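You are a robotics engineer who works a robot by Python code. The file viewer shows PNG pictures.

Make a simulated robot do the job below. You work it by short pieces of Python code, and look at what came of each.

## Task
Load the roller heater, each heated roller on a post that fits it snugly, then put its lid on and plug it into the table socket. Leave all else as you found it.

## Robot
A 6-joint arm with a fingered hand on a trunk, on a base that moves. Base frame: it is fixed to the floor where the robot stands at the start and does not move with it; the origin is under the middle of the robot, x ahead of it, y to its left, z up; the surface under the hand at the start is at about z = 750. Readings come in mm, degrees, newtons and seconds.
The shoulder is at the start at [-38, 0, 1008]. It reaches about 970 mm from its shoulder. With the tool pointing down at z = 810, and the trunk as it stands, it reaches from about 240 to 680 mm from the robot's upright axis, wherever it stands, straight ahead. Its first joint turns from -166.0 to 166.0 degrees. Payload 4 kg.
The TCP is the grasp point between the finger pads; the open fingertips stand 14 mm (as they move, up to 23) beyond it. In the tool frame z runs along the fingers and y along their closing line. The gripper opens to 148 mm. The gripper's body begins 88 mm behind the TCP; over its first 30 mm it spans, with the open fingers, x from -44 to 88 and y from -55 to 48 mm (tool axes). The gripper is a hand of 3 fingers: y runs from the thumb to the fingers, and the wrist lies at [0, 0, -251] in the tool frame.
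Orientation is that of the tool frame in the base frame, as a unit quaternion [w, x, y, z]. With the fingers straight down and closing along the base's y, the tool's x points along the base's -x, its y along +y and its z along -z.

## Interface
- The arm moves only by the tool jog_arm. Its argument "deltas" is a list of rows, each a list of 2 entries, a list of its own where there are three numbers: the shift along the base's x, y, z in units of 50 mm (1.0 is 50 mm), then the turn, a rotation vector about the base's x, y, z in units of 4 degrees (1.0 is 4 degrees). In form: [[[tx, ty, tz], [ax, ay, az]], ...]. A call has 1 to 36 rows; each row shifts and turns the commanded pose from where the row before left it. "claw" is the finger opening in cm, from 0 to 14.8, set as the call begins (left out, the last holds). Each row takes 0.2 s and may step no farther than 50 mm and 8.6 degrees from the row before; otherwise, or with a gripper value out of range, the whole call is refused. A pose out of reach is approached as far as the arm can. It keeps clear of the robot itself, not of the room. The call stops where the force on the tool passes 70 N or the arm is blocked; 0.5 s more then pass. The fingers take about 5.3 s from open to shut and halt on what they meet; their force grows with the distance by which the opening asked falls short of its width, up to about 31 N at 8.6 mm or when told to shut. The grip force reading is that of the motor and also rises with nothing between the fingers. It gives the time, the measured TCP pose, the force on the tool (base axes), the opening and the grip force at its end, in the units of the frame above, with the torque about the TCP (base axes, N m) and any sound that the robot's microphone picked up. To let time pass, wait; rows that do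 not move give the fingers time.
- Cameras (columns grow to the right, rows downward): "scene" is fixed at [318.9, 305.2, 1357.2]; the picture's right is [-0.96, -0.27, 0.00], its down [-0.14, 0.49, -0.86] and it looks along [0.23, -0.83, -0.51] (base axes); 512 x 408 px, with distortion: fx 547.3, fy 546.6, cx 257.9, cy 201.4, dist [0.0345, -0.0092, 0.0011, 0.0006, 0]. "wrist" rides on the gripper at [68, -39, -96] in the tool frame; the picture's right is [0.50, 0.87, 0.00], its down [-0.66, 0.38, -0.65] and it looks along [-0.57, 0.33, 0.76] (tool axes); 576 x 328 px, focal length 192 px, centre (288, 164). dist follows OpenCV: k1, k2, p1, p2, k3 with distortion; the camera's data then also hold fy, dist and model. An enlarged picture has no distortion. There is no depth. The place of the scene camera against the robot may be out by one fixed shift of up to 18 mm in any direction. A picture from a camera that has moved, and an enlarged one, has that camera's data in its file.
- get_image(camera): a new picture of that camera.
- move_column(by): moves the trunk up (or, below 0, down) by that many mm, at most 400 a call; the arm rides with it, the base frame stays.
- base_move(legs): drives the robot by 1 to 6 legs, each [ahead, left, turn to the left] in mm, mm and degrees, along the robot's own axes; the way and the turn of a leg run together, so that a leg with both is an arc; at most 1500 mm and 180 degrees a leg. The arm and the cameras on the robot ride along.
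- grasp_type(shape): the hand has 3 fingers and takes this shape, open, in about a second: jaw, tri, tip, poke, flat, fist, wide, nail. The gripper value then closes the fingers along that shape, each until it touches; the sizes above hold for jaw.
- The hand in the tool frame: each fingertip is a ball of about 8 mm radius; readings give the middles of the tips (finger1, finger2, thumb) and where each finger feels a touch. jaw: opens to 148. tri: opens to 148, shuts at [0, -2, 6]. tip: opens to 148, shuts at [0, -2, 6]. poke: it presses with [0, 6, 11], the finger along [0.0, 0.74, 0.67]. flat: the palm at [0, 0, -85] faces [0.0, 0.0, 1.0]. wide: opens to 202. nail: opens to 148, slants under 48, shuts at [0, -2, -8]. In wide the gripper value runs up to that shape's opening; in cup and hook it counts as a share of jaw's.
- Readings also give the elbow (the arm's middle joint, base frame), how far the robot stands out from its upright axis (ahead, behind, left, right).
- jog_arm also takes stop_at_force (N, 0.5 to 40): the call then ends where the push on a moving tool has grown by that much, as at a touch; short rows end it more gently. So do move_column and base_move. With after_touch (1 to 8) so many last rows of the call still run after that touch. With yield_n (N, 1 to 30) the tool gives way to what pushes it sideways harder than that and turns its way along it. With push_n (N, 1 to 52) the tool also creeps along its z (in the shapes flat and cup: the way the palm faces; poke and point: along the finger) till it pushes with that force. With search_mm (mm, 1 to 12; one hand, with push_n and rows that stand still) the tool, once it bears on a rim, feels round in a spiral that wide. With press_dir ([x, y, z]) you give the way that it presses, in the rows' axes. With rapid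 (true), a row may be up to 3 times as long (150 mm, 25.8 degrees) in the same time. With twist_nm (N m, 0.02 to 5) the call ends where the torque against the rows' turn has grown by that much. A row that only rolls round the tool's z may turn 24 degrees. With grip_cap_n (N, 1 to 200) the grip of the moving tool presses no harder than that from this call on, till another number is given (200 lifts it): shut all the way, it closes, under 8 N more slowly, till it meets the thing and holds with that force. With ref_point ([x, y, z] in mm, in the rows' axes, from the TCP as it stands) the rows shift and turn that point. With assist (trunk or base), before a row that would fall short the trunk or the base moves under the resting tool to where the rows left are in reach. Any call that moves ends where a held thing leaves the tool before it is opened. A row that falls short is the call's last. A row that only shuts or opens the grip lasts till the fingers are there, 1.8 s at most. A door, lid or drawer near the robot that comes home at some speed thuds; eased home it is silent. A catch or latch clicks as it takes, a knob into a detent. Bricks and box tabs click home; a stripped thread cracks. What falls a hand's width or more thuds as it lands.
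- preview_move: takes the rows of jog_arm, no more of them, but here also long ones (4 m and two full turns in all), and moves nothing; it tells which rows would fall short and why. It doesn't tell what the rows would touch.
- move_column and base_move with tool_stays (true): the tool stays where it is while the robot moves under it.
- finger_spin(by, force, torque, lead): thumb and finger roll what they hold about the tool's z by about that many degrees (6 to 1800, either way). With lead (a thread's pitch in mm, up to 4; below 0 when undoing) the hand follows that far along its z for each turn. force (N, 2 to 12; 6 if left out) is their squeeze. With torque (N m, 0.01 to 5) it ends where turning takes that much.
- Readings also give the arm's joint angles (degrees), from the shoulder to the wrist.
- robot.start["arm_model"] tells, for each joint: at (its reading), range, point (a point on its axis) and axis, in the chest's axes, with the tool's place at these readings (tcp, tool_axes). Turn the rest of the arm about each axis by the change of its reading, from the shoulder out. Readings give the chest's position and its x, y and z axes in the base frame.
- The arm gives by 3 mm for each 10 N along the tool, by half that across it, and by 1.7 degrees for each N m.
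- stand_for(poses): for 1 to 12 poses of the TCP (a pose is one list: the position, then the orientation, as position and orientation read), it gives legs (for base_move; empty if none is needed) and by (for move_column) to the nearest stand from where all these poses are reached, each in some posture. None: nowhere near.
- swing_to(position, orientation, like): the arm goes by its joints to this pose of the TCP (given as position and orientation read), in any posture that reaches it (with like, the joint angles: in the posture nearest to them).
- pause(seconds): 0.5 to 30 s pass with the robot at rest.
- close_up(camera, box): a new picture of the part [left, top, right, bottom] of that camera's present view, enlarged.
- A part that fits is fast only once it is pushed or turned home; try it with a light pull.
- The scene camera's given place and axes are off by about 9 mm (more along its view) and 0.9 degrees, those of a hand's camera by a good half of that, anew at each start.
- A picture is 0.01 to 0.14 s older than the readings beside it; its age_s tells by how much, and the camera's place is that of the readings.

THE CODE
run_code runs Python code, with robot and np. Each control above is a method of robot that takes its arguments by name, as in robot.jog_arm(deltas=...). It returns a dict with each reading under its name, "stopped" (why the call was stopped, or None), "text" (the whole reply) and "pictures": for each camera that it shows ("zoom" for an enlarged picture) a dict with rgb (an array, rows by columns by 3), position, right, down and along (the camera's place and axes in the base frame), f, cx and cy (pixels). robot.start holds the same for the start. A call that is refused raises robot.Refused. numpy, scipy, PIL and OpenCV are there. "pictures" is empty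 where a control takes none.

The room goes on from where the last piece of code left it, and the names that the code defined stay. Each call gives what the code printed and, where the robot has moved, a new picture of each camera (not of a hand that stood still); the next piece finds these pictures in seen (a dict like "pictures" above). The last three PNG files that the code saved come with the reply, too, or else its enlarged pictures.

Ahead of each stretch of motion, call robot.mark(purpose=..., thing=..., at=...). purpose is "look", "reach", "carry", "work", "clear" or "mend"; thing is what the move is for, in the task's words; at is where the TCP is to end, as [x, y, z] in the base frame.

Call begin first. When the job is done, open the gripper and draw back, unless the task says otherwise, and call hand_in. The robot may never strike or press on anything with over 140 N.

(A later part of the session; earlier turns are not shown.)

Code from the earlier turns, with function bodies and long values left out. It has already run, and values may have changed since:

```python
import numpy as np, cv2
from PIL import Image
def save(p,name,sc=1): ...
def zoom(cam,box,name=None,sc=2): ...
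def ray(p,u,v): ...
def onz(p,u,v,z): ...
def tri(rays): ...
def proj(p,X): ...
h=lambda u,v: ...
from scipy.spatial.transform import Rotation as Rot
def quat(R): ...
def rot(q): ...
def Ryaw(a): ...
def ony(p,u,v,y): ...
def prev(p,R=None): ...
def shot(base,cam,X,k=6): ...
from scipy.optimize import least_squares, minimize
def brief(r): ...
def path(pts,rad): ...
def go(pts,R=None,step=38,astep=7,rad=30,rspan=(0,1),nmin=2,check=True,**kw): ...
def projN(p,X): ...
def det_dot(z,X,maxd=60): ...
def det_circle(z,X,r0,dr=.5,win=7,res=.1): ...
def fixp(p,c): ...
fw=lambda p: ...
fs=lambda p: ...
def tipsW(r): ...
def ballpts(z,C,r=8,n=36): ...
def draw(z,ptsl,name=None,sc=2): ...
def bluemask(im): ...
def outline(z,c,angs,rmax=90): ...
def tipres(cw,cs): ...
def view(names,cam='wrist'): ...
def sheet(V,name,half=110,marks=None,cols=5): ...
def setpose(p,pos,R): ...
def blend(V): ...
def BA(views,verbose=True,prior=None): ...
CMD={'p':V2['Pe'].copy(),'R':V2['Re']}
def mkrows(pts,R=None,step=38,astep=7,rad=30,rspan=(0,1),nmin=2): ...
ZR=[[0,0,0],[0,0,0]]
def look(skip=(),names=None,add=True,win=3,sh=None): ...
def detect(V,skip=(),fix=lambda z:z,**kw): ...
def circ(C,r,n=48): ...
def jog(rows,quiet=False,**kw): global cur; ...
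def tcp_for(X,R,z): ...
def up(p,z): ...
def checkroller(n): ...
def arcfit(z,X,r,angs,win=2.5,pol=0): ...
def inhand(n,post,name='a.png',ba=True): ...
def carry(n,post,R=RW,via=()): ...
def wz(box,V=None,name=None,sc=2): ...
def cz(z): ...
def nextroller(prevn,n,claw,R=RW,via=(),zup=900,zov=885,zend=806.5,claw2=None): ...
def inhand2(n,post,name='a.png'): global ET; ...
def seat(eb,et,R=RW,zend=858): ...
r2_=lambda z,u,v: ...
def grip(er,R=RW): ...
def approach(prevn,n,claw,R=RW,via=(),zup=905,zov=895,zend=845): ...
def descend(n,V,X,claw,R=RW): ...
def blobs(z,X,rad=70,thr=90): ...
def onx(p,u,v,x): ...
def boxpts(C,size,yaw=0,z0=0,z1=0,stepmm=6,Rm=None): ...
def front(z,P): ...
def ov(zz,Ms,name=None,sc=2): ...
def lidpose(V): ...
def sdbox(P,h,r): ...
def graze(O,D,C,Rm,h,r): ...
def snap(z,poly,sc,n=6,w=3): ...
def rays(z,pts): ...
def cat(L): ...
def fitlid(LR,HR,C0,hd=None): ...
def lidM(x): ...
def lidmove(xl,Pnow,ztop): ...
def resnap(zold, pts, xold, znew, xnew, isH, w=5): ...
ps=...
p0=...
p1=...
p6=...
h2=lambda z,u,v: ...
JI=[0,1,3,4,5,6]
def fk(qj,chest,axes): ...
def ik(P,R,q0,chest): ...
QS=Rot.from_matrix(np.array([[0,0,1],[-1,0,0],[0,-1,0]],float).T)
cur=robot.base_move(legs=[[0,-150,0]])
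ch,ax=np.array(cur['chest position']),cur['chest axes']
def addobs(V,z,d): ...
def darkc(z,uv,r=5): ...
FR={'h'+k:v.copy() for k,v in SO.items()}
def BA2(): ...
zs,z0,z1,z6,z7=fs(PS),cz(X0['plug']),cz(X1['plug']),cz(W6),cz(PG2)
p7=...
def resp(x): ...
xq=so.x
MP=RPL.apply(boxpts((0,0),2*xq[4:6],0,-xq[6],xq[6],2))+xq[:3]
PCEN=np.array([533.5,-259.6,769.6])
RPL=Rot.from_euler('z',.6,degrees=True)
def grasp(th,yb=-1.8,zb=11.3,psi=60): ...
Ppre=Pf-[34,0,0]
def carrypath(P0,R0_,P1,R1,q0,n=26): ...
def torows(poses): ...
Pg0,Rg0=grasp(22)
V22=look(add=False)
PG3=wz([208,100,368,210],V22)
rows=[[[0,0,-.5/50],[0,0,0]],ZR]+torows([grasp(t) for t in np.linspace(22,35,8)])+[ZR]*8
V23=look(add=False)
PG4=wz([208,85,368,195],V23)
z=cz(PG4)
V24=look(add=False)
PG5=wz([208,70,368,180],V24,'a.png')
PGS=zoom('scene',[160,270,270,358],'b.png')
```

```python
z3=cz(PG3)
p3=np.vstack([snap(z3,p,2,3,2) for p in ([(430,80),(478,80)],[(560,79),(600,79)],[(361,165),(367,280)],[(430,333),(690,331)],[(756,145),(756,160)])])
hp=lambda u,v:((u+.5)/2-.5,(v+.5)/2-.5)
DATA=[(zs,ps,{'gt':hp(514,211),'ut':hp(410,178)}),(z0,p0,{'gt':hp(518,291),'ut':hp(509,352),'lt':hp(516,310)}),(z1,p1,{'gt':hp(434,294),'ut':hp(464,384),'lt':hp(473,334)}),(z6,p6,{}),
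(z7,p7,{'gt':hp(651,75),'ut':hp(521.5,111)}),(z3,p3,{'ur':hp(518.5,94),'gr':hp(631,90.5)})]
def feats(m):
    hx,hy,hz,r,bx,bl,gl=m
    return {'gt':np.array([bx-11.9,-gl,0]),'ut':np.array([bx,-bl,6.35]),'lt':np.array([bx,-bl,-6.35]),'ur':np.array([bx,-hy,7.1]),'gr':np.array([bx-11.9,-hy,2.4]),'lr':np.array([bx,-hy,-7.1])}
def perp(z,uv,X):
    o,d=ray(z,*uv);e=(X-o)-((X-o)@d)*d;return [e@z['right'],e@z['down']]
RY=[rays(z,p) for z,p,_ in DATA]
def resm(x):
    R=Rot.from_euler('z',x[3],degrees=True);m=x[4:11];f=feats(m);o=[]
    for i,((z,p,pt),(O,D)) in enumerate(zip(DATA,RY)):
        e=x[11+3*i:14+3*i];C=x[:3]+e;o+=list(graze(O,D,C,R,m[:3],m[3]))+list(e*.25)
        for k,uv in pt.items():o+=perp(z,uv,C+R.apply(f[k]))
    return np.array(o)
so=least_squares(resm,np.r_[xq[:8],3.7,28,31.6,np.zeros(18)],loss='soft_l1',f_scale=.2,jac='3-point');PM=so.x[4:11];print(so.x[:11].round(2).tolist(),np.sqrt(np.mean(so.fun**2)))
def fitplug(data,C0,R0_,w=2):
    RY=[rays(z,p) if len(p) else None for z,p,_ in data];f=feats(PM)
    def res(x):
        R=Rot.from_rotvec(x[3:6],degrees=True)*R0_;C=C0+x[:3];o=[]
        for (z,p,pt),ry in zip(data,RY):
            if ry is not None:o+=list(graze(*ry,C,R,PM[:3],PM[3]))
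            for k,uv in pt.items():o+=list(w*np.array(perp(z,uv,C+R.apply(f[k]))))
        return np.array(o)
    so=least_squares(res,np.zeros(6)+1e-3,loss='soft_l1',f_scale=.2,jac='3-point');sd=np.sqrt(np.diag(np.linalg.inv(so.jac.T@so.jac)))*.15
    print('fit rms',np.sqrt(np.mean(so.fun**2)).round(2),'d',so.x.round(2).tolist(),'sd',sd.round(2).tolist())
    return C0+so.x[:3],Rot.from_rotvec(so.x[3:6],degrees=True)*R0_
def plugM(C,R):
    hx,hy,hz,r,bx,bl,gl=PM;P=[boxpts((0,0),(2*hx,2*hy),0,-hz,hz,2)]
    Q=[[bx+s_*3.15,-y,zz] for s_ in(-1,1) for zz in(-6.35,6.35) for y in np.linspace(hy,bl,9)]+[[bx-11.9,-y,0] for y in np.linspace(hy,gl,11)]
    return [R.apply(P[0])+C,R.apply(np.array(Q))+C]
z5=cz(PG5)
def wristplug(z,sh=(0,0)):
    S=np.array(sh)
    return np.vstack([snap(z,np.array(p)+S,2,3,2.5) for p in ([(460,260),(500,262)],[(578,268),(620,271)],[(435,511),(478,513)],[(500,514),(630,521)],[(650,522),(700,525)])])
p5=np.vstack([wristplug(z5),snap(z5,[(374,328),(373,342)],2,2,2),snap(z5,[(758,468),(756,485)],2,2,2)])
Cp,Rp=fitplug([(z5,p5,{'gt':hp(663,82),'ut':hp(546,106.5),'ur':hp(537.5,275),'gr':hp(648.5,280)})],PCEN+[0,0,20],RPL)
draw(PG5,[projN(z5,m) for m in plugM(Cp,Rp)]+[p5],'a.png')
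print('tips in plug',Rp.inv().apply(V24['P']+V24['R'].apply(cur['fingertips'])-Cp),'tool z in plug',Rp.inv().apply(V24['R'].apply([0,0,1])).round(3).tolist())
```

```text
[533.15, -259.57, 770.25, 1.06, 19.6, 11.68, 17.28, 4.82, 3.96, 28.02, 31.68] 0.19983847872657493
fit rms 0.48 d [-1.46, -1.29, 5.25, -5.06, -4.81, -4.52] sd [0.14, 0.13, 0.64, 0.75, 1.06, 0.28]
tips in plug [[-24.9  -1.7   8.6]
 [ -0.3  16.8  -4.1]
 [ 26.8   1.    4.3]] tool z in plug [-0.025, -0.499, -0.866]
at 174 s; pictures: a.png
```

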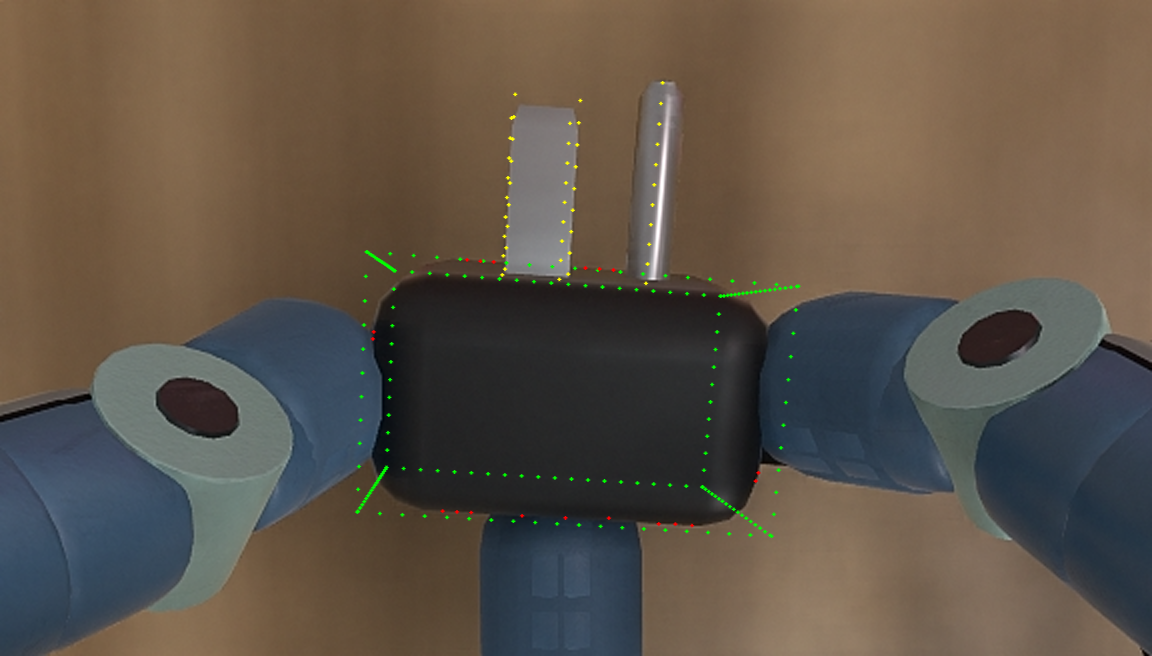

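```python
Cp,Rp=fitplug([(z5,p5,{'gt':hp(663,82),'ut':hp(546,106.5),'ur':hp(537.5,275),'gr':hp(648.5,280)})],PCEN+[0,-2,21],Rot.from_euler('x',-13,degrees=True)*RPL)
draw(PG5,[projN(z5,m) for m in plugM(Cp,Rp)]+[p5],'a.png')
print('tips in plug',Rp.inv().apply(V24['P']+V24['R'].apply(cur['fingertips'])-Cp),'tool z in plug',Rp.inv().apply(V24['R'].apply([0,0,1])).round(3).tolist())
PG6=wz([240,76,336,130],V24);Image.fromarray(np.clip(PG6['rgb']*1.6,0,255).astype(np.uint8)).resize((1152,656),Image.BICUBIC).save('b.png')
```

```text
fit rms 0.15 d [-1.76, -0.16, -0.34, 1.09, -2.96, -3.86] sd [0.11, 0.04, 0.32, 0.26, 0.68, 0.15]
tips in plug [[-24.7  -2.4  12.1]
 [  0.5  17.1   2.6]
 [ 27.1   0.1  10. ]] tool z in plug [0.001, -0.392, -0.92]
at 174 s; pictures: a.png, b.png
```

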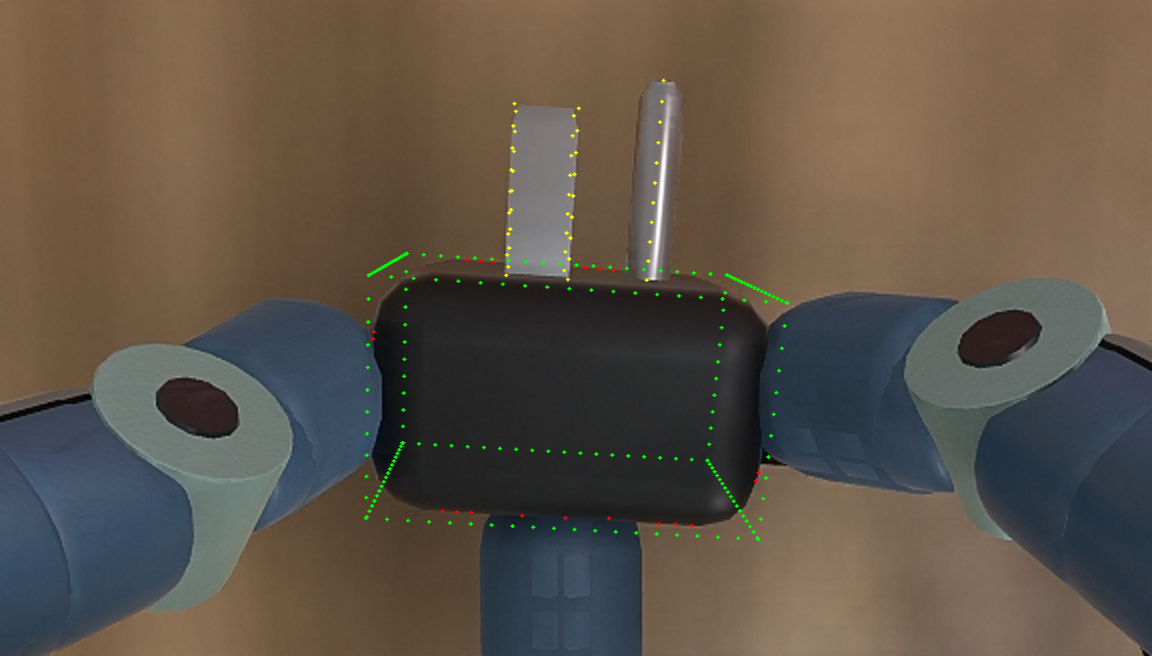

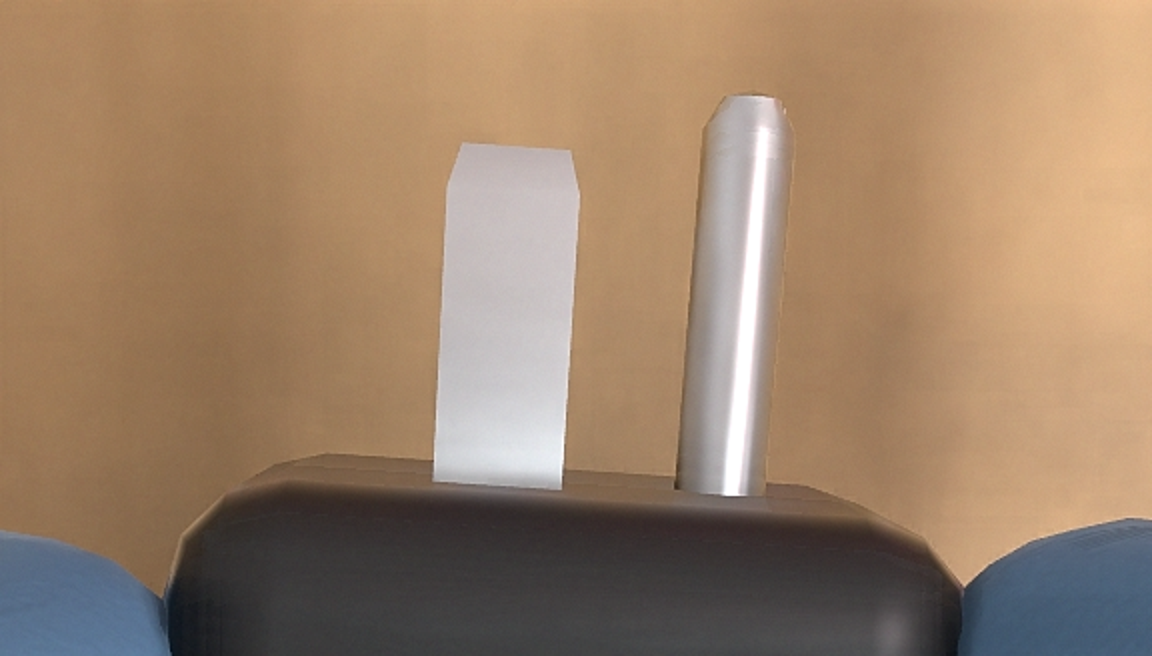

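```python
SOC=np.array([FR['hg'][0],(FR['hg'][1]+FR['hr'][1]+FR['hl'][1])/3,(FR['hr'][2]+FR['hl'][2])/2-PM[4]])
def plugtarget(Cp,Rp,Pn,Rn,gap):
    Cd=SOC-[PM[6]+gap,0,0];dR=QS*Rp.inv();return Cd+dR.apply(Pn-Cp),dR*Rn
Pt,Rt=plugtarget(Cp,Rp,V24['P'],V24['R'],9)
def carrypath(P0,R0_,P1,R1,q0,n=26):
    qa,_=ik(P0,R0_,q0,ch);qb,_=ik(P1,R1,[41,63,0,67,-90,-99,-109],ch)
    C=path([P0,P0+[0,0,57],P1+[-25,0,1],P1],[45,15]);L=np.r_[0,np.cumsum(np.linalg.norm(np.diff(C,axis=0),axis=1)+1e-9)]
    k=np.arange(n)+.5;v=np.minimum(1,np.minimum(k,n-k)/2.5);u=np.r_[0,np.cumsum(v)]/v.sum()
    vw=np.clip(np.minimum(k,n-1-k)/2.5,0,1);w=np.r_[0,np.cumsum(vw)]/vw.sum()
    out=[];q=qa.copy()
    for ui,wi in zip(u,w):
        P=np.array([np.interp(ui*L[-1],L,C[:,j]) for j in range(3)]);q[4:]=qa[4:]+(qb[4:]-qa[4:])*wi
        def f(x):qq=q.copy();qq[[0,1,3]]=x;return fk(qq,ch,ax)[0]-P
        q[[0,1,3]]=least_squares(f,q[[0,1,3]]).x;p_,R_,pts=fk(q,ch,ax);out.append((p_,R_,q.copy(),pts))
    return out
cp=carrypath(V24['P'],V24['R'],Pt,Rt,cur['joint angles'])
for p_,R_,q,pts in cp[::2]:print(p_,q[JI].round(),'wrist',pts[5].round(),'elb',pts[3].round())
print('inserted',ik(Pt+[32,0,0],Rt,cp[-1][2],ch))
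rows=torows(cp);print(max(np.linalg.norm(r[1])*4 for r in rows))
print(robot.preview_move(deltas=rows+[[[.2,0,0],[0,0,0]]]*4)['text'])
```

```text
[ 532.7 -246.1  797. ] [  11.   27.  112.  -59.   38. -112.] wrist [ 531. -102. 1002.] elb [ 329.  -52. 1281.]
[ 532.7 -246.1  802.2] [  13.   24.  115.  -60.   33. -112.] wrist [ 515. -111. 1013.] elb [ 316.  -54. 1292.]
[ 533.  -246.1  815.2] [  17.   19.  120.  -63.   20. -111.] wrist [ 479. -135. 1034.] elb [ 287.  -60. 1314.]
[ 535.3 -245.7  828. ] [  23.   15.  124.  -67.    7. -111.] wrist [ 447. -161. 1047.] elb [ 265.  -65. 1327.]
[ 540.7 -244.6  839.8] [  28.   14.  126.  -70.   -6. -111.] wrist [ 422. -188. 1053.] elb [ 252.  -72. 1333.]
[ 550.  -242.9  848.7] [  33.   15.  127.  -74.  -19. -111.] wrist [ 405. -218. 1051.] elb [ 250.  -84. 1332.]
[ 561.7 -240.7  853.9] [  38.   17.  125.  -77.  -32. -111.] wrist [ 395. -250. 1041.] elb [ 256. -103. 1324.]
[ 574.3 -238.3  856. ] [  41.   22.  121.  -81.  -45. -111.] wrist [ 392. -285. 1021.] elb [ 269. -130. 1307.]
[ 587.1 -235.9  856.7] [  44.   29.  116.  -84.  -58. -111.] wrist [ 395. -322.  993.] elb [ 284. -162. 1281.]
[ 599.9 -233.5  857.4] [  46.   37.  108.  -88.  -71. -110.] wrist [ 408. -359.  958.] elb [ 301. -195. 1245.]
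[ 612.8 -231.3  857.9] [  46.   46.   97.  -91.  -84. -110.] wrist [ 433. -396.  918.] elb [ 319. -224. 1198.]
[ 625.8 -230.2  858. ] [  45.   56.   81.  -95.  -97. -110.] wrist [ 477. -431.  879.] elb [ 338. -246. 1138.]
[ 638.8 -229.9  857.6] [  43.   65.   62.  -97. -107. -110.] wrist [ 533. -457.  857.] elb [ 353. -255. 1076.]
[ 644.  -229.9  857.3] [  42.   67.   57.  -98. -109. -110.] wrist [ 546. -461.  857.] elb [ 356. -255. 1063.]
inserted (array([  40.6,   71.7,    0. ,   46.7,  -94.7, -107.8, -103.4]), np.float64(4.121487590967079e-12))
8.779540113355983
every row is in reach
fingertips at the last pose, as now bent (base frame): [[701.0, -231.0, 832.0], [681.0, -222.0, 857.0], [698.0, -229.0, 883.0]]
at 174 s; pictures: scene, wrist
```

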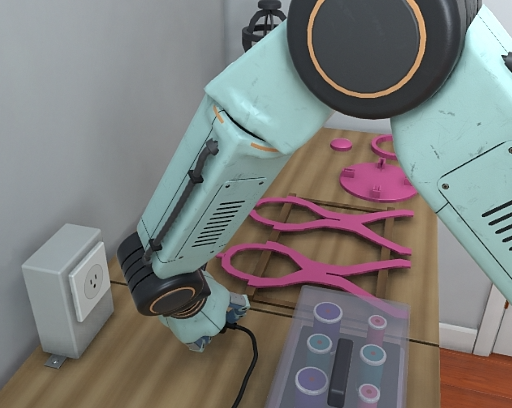

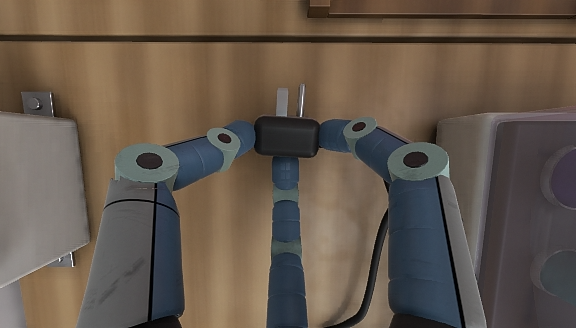

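```python
cp=carrypath(V24['P'],V24['R'],Pt,Rt,cur['joint angles'],n=29);rows=torows(cp)
t=robot.preview_move(deltas=rows)['text'];assert t.startswith('every row'),t
robot.mark(purpose='carry',thing='plug',at=Pt.tolist())
jog(rows,stop_at_force=15);print(cur['joint angles'])
V25=look(add=False);PG7=wz([198,25,378,180],V25,'a.png');PG8=wz([208,70,368,180],V25,'c.png');PS2=zoom('scene',[70,250,170,330],'b.png')
print(V25['P'],Pt,(V25['R']*Rt.inv()).as_rotvec(degrees=True))
```

```text
{'t': 181.5, 'position': [643.7, -229.7, 857.3], 'orientation': [0.708, -0.645, 0.288, 0.014], 'ft_force': [-0.6, -0.2, -1.6], 'ft_torque': [-0.05, 0.01, 0.0], 'finger_gap': 34.4, 'gripper_force': 12.3, 'fingertips': [[25.5, 15.6, 4.9], [-4.5, 2.7, 5.4], [0.4, -27.8, 4.8]], 'stopped': None}
    ['touch: [[22.8, 13.9, 8.9], [0.3, 1.1, 7.2], [1.9, -23.4, 5.4]]']
   cmd [ 644.7 -229.3  857. ]
[42.2, 67.4, 0.0, 57.4, -97.7, -108.6, -110.3]
[ 643.5 -230.3  857.4] [ 644.  -229.9  857.3] [-0.  -0.2  0.1]
at 182 s; pictures: scene, wrist, a.png, c.png, b.png
```

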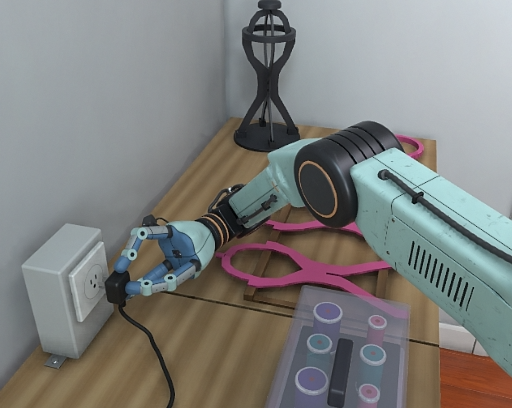

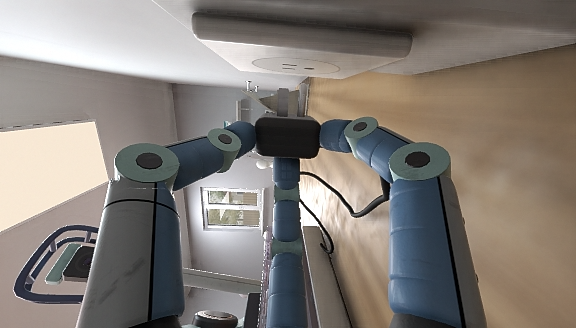

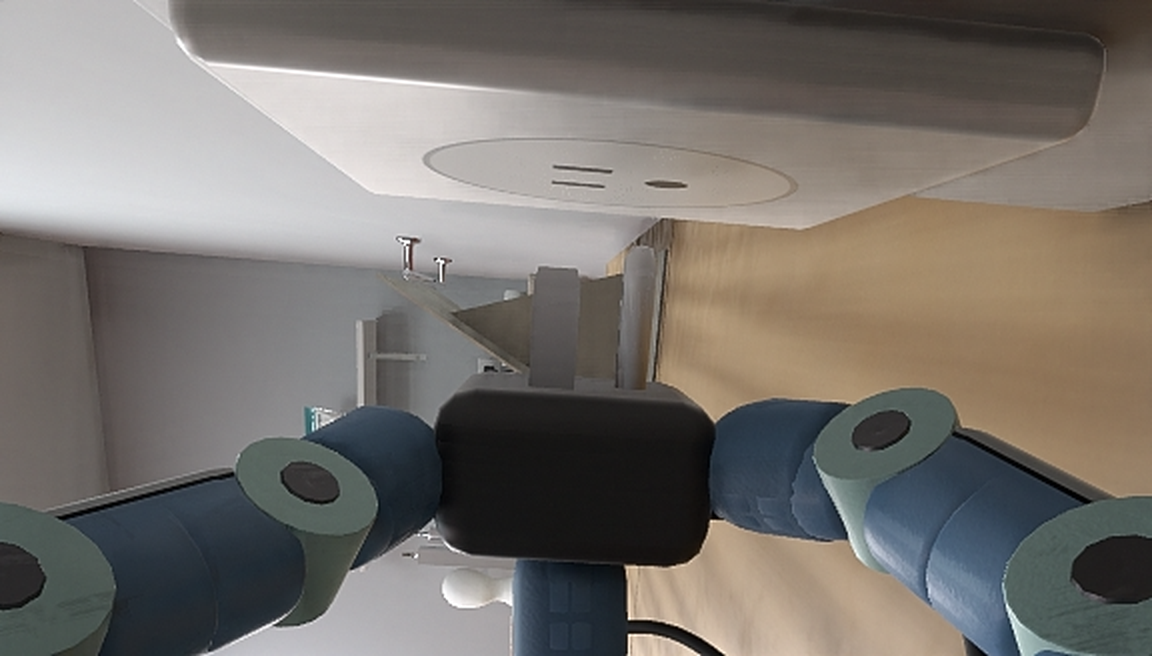

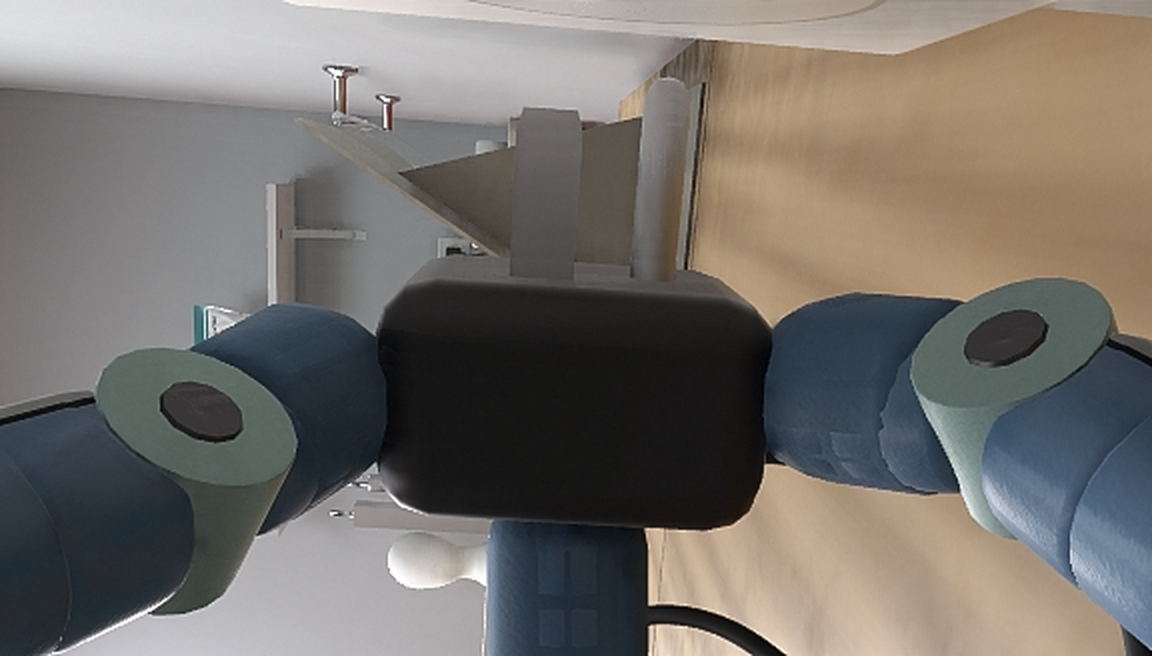

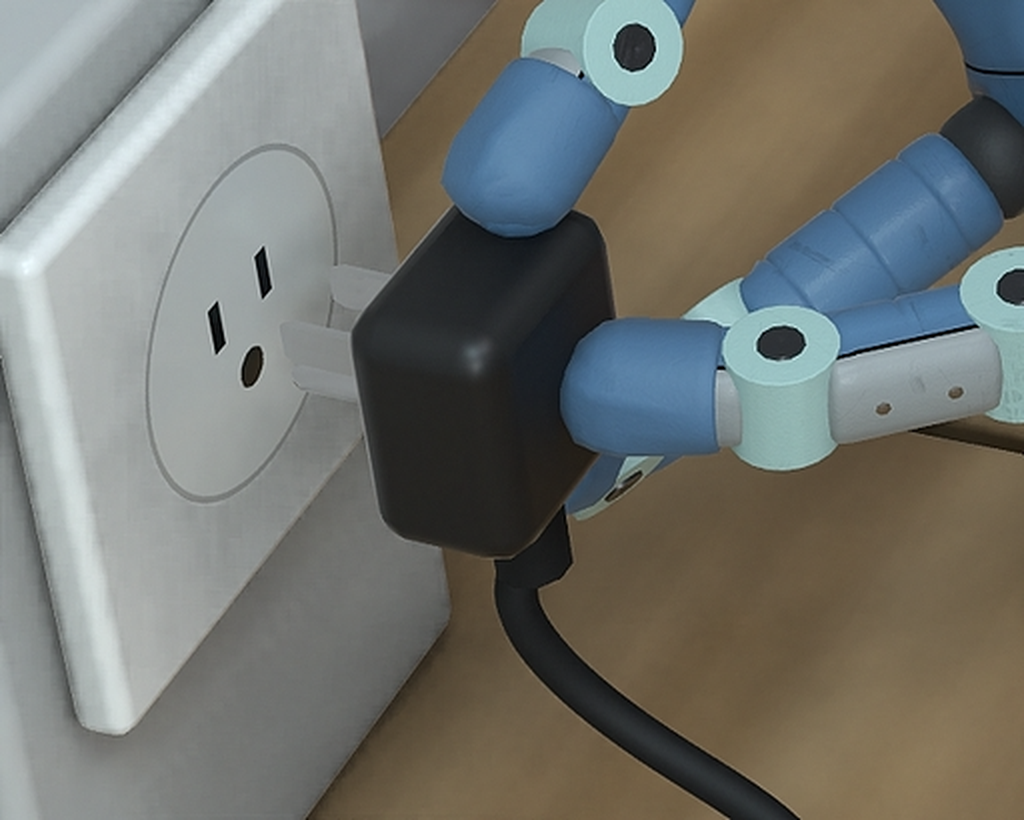

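```python
PG9=wz([244,52,344,108],V25,'a.png')
acc=[zoom('scene',[68,252,153,320]) for _ in range(5)];PS3=dict(acc[0]);PS3['rgb']=np.mean([a['rgb'] for a in acc],0).astype(np.uint8)
zs=fs(PS3);print(blobs(zs,FR['hg'],60,70),[proj(zs,FR[k]) for k in FR])
u0,v0=130,130;cr=PS3['rgb'][v0:v0+140,u0:u0+160].astype(float)
Image.fromarray(np.clip((cr-100)*3,0,255).astype(np.uint8)).resize((1280,1120),Image.BICUBIC).save('b.png');save(PS3,'c.png',2)
```

```text
[([166.4, 148.0], 161), ([139.1, 180.6], 169), ([160.0, 203.4], 219)] [array([159.9, 203. ]), array([166.3, 147.8]), array([139. , 180.3])]
at 182 s; pictures: a.png, b.png, c.png
```

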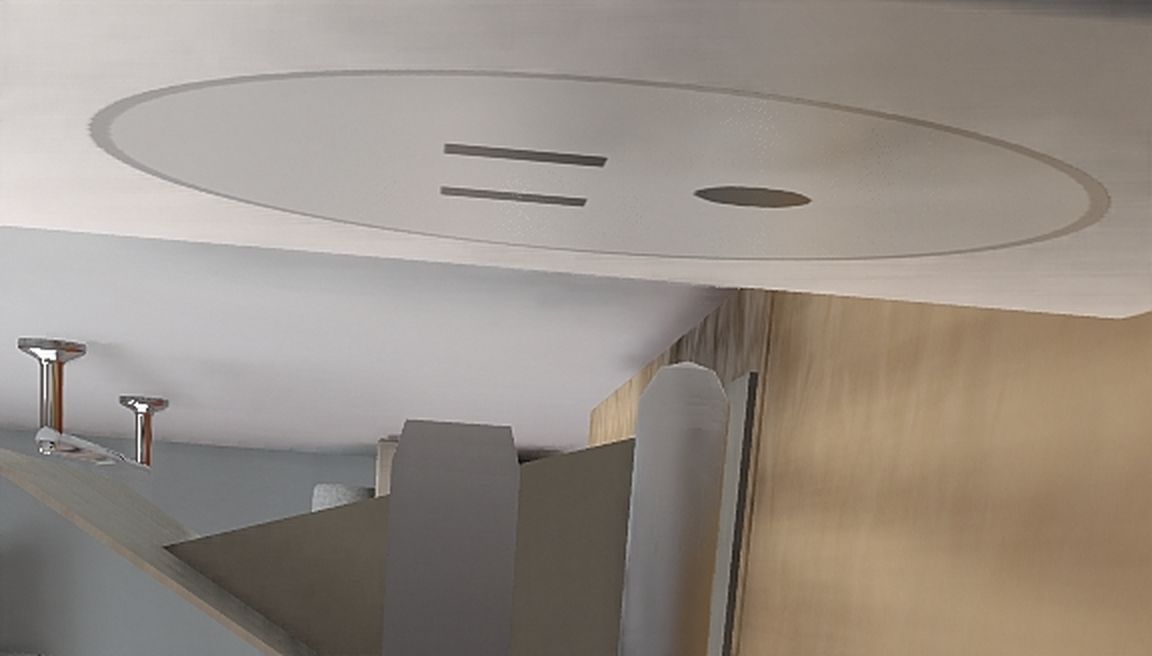

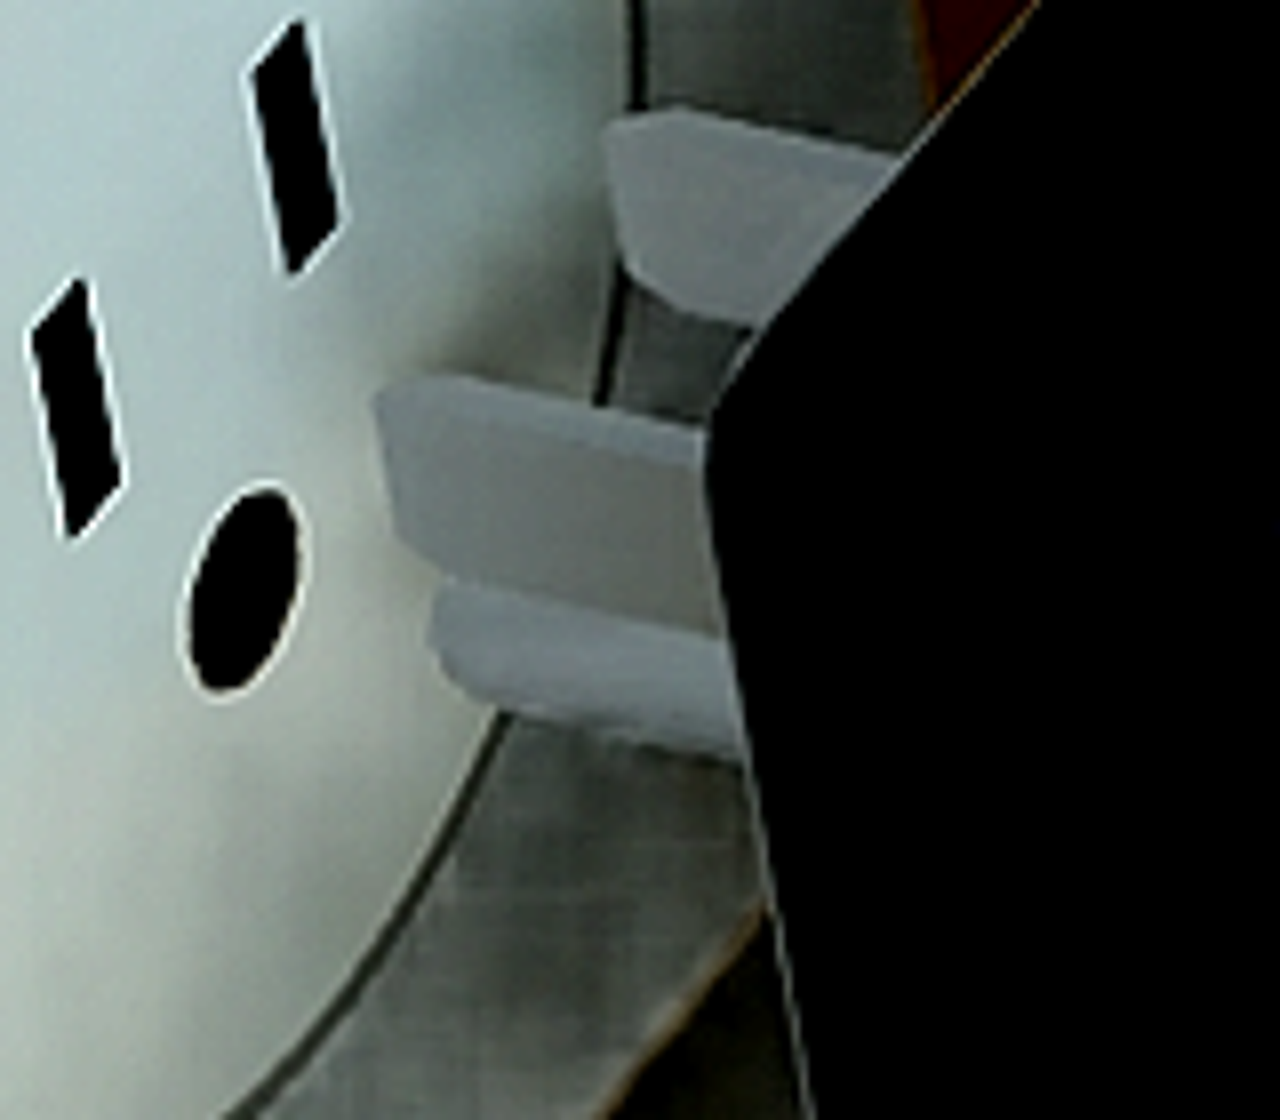

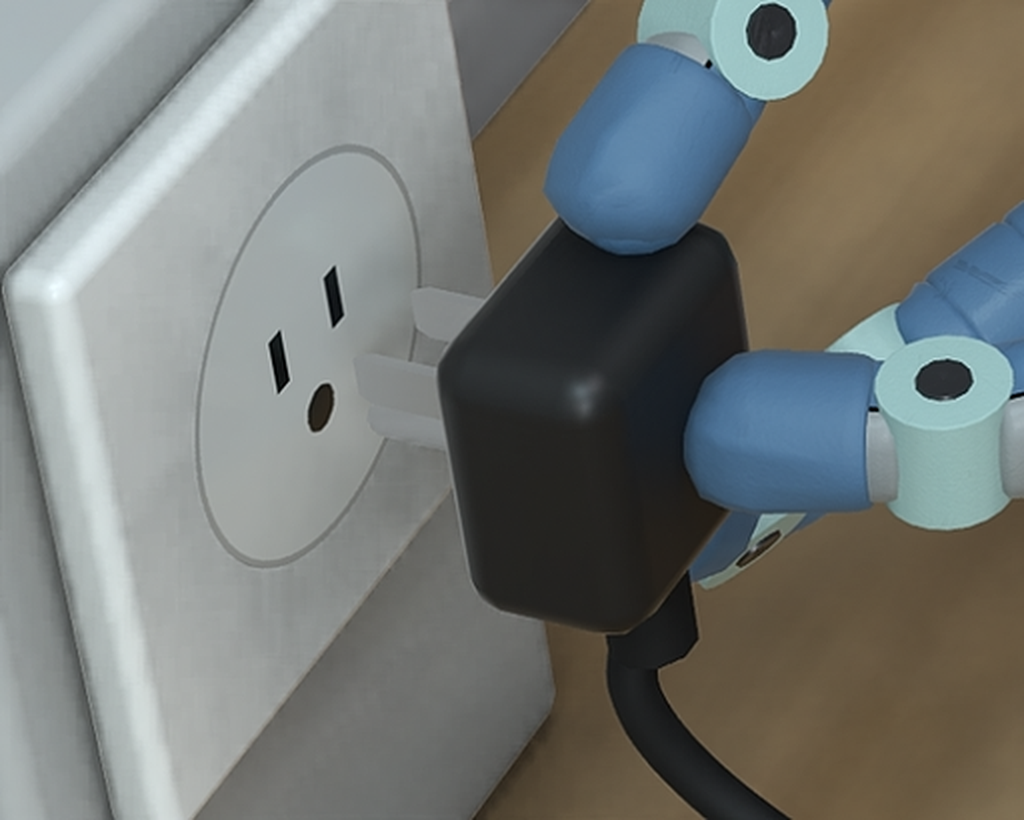

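```python
ring_s=[hp(*p) for p in [(348,146),(419,270),(198,440),(265,566),(240,250),(360,478)]]
RP3=np.array([onx(zs,*p,FR['hg'][0]) for p in ring_s]);so=least_squares(lambda x:np.hypot(RP3[:,1]-x[0],RP3[:,2]-x[1])-x[2],[-220,857,25]);print('ring',so.x,so.fun);RING=so.x
def locwrist(z,holes,ring):
    def mk(x):
        q=dict(z);M=Rot.from_rotvec(x[3:],degrees=True)
        q['position']=z['position']+x[:3]
        for k in('right','down','along'):q[k]=M.apply(z[k])
        return q
    def res(x):
        q=mk(x);o=[]
        for k,uv in holes.items():o+=list(np.array(perp(q,uv,FR[k]))/.07)
        for uv in ring:X=onx(q,*uv,FR['hg'][0]);o.append((np.hypot(X[1]-RING[0],X[2]-RING[1])-RING[2])/.15)
        return np.r_[o,x[:3]/1.0,x[3:]/.12]
    so=least_squares(res,np.zeros(6)+1e-3);print('cam corr',so.x.round(2).tolist(),so.fun.round(1));return so.x
def appl(z,x):
    q=dict(z);M=Rot.from_rotvec(x[3:],degrees=True);q['position']=z['position']+x[:3]
    for k in('right','down','along'):q[k]=M.apply(z[k])
    return q
xc=locwrist(cz(PG9),{'hr':hp(525,155),'hl':hp(513.5,196),'hg':hp(752.5,196.5)},[hp(100,128),hp(1099,203)])
z9,z8=appl(cz(PG9),xc),appl(cz(PG8),xc)
c8=lambda u,v:(u0+(u+.5)/8-.5,v0+(v+.5)/8-.5)
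p8=np.vstack([snap(z8,p,2,3,2.5) for p in ([(445,257),(505,259)],[(580,263),(628,266)],[(435,513),(484,516)],[(500,518),(640,526)],[(655,527),(705,530)])]+[snap(z8,[(379,332),(378,346)],2,2,2),snap(z8,[(763,472),(761,488)],2,2,2)])
psb=np.vstack([snap(zs,p,2,4,2.5) for p in ([(550,228),(455,340)],[(440,395),(471,575)],[(505,613),(603,632)],[(738,270),(747,340)],[(640,619),(715,528)])])
Cg=SOC-[PM[6]+9,0,0]
Cp,Rp=fitplug([(z9,[],{'gt':hp(689,366),'ut':hp(459,423.5)}),(z8,p8,{'ur':hp(542.5,278),'gr':hp(653.5,280)}),(zs,psb,{'ut':c8(622,190),'lt':c8(392,458),'gt':c8(440,612)})],Cg,QS)
print('rot err',(Rp*QS.inv()).as_rotvec(degrees=True),{k:(Cp+Rp.apply(feats(PM)[a])-FR[k]).round(2).tolist() for a,k in(('gt','hg'),('ut','hr'),('lt','hl'))})
print('tri ut',tri([ray(z9,*hp(459,423.5)),ray(zs,*c8(622,190))]),FR['hr'])
draw(PG8,[projN(z8,m) for m in plugM(Cp,Rp)]+[p8],'a.png');draw(PS3,[projN(zs,m) for m in plugM(Cp,Rp)]+[psb],'b.png');
```

```text
ring [-220.2  857.2   24.8] [ 0.1  0.3 -0.3  0.7 -0.1 -0.7]
cam corr [1.38, 2.66, 2.57, 0.07, 0.0, -0.03] [ 0.3 -0.1  1.2 -0.1  0.1  0.2 -1.1  2.7  1.4  2.7  2.6  0.6  0.  -0.3]
fit rms 0.28 d [0.81, 2.74, 1.9, -1.41, -0.69, -2.24] sd [0.04, 0.09, 0.08, 0.4, 0.15, 0.19]
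rot err [-1.4 -0.7 -2.2] {'hg': [-8.12, 1.31, 2.31], 'hr': [-12.16, 1.71, 2.38], 'hl': [-11.68, 1.77, 2.11]}
tri ut (array([ 686.5, -224.8,  863.3]), [0.029159884012572582, 0.02915988401267134]) [ 698.7 -226.5  860.9]
at 182 s; pictures: a.png, b.png
```

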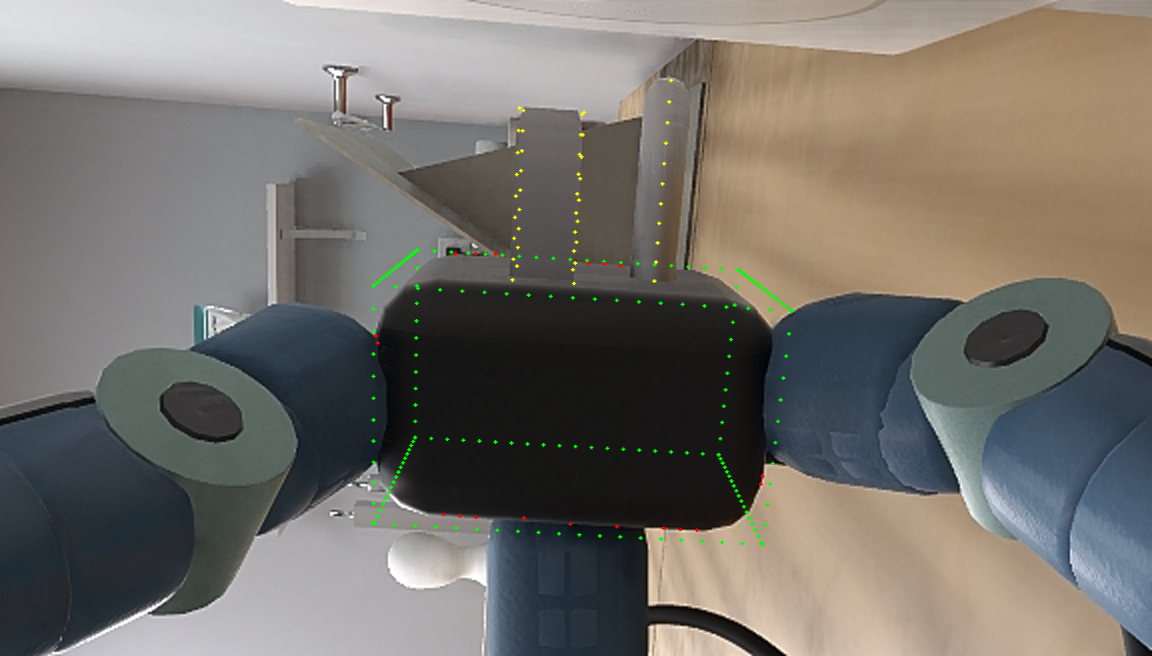

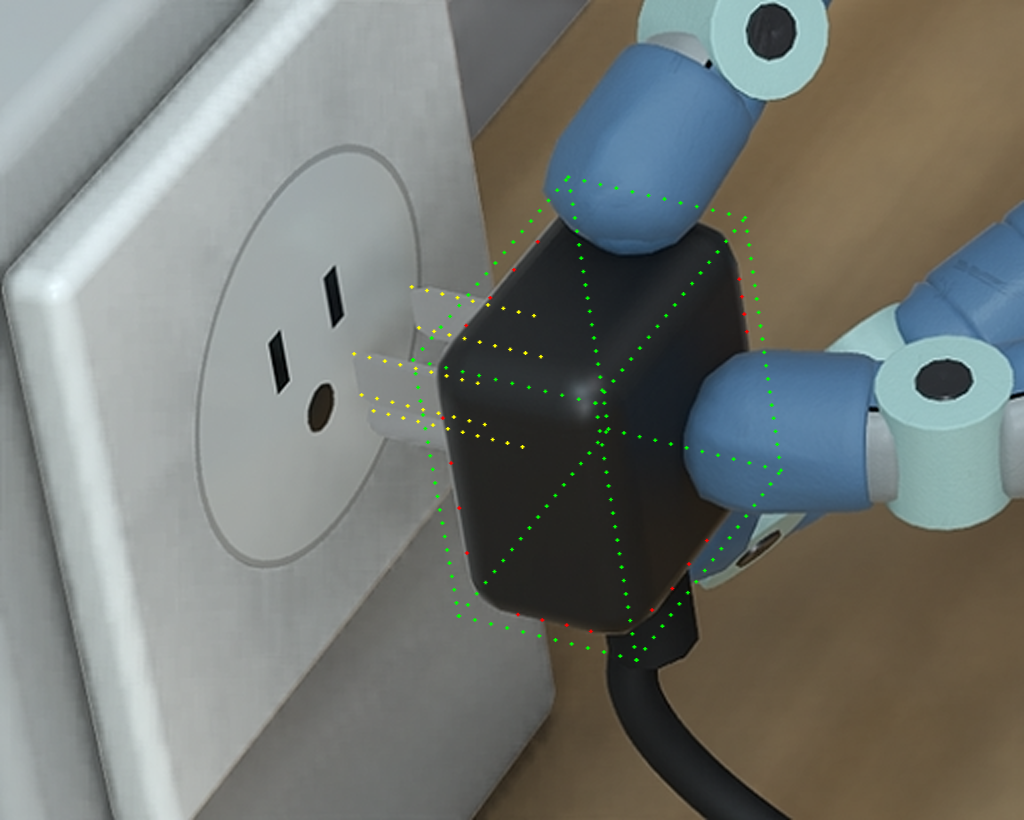

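```python
robot.mark(purpose='work',thing='plug into the table socket',at=[673,-231,855])
Pn=V25['P']+[.5,1.5,1.5]
Pt,Rt=plugtarget(Cp,Rp,Pn,V25['R'],1.6)
go([CMD['p']+Pt-Pn],Rt*V25['R'].inv()*CMD['R'],step=2.5,stop_at_force=4)
def pinviews():
    V=look(add=False);a=wz([244,62,344,118],V,'a.png');b=wz([208,70,368,180],V,'c.png')
    acc=[zoom('scene',[68,252,153,320]) for _ in range(5)];S=dict(acc[0]);S['rgb']=np.mean([a_['rgb'] for a_ in acc],0).astype(np.uint8)
    cr=S['rgb'][v0:v0+110,u0:u0+130].astype(float)
    Image.fromarray(np.clip((cr-70)*2.4,0,255).astype(np.uint8)).resize((1040,880),Image.BICUBIC).save('b.png');return V,a,b,S
V26,PA,PB,PS4=pinviews()
```

```text
{'t': 182.9, 'position': [651.0, -232.9, 856.2], 'orientation': [0.712, -0.643, 0.281, 0.032], 'ft_force': [-1.0, -0.6, -0.7], 'ft_torque': [-0.04, 0.0, -0.02], 'finger_gap': 34.4, 'gripper_force': 12.5, 'fingertips': [[25.5, 15.6, 4.9], [-4.5, 2.7, 5.4], [0.4, -27.8, 4.8]], 'stopped': None}
    ['touch: [[23.5, 14.7, 9.3], [0.0, 0.4, 6.8], [2.3, -22.9, 5.3]]']
   cmd [ 651.7 -232.6  855. ]
at 183 s; pictures: scene, wrist, a.png, c.png, b.png
```

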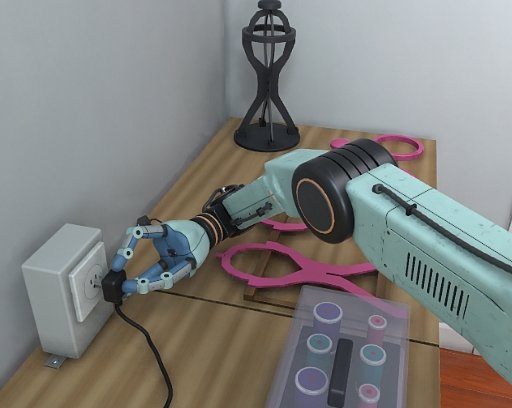

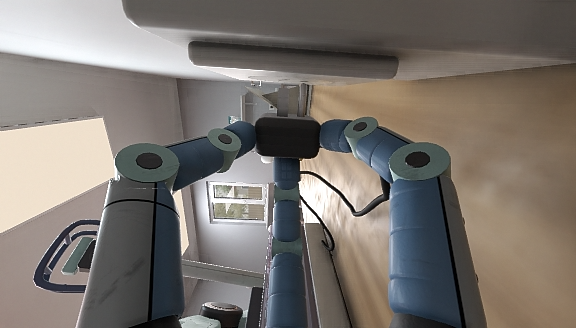

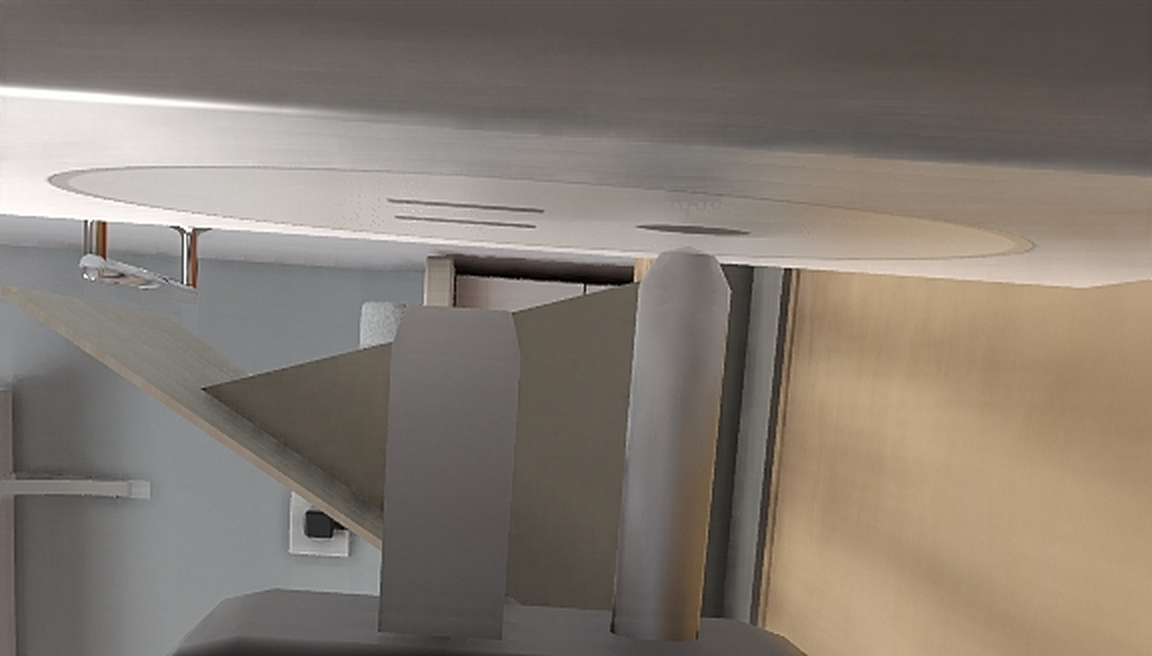

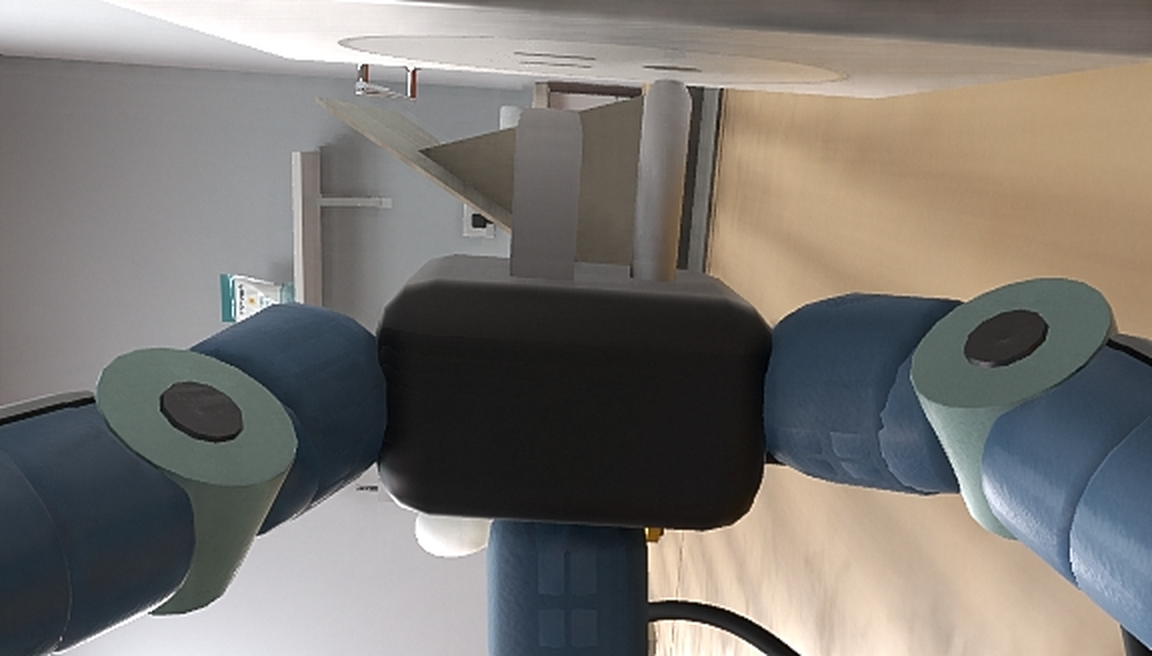

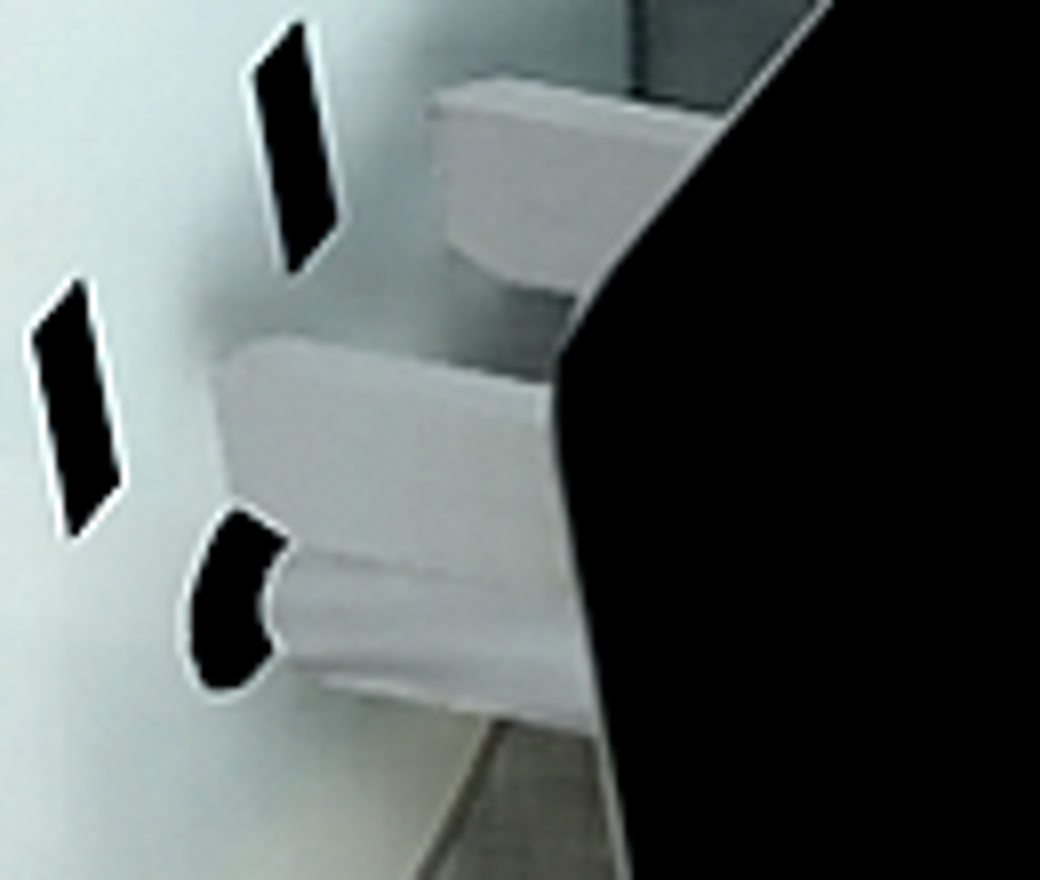

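```python
X_0=V26['P'].copy()
jog([[[1.2/50,0,0],[0,0,0]]]*18+[ZR]*2,stop_at_force=10)
V27=look(add=False);PB=wz([208,70,368,180],V27,'a.png');PS5=zoom('scene',[68,232,173,316],'b.png');print(V27['P']-X_0)
```

```text
{'t': 186.9, 'position': [666.8, -232.5, 855.6], 'orientation': [0.712, -0.643, 0.279, 0.033], 'ft_force': [-4.7, 0.2, -0.2], 'ft_torque': [-0.04, 0.02, 0.05], 'finger_gap': 33.6, 'gripper_force': 12.5, 'fingertips': [[24.1, 16.5, 5.5], [-4.5, 2.7, 5.4], [0.4, -27.8, 4.8]], 'stopped': "stopped in row 17: the force on the tool changed by as much as was asked; the commanded pose now lies on the row's line, as far along as the tool got"}
    ['touch: [[21.9, 14.9, 8.0], [-1.2, 2.3, 7.5], [1.9, -23.9, 4.5]]', "stopped in row 17: the force on the tool changed by as much as was asked; the commanded pose now lies on the row's line, as far along as the tool got"]
   cmd [ 666.8 -232.6  855. ]
[15.6  0.  -0.2]
at 187 s; pictures: scene, wrist, a.png, b.png
```

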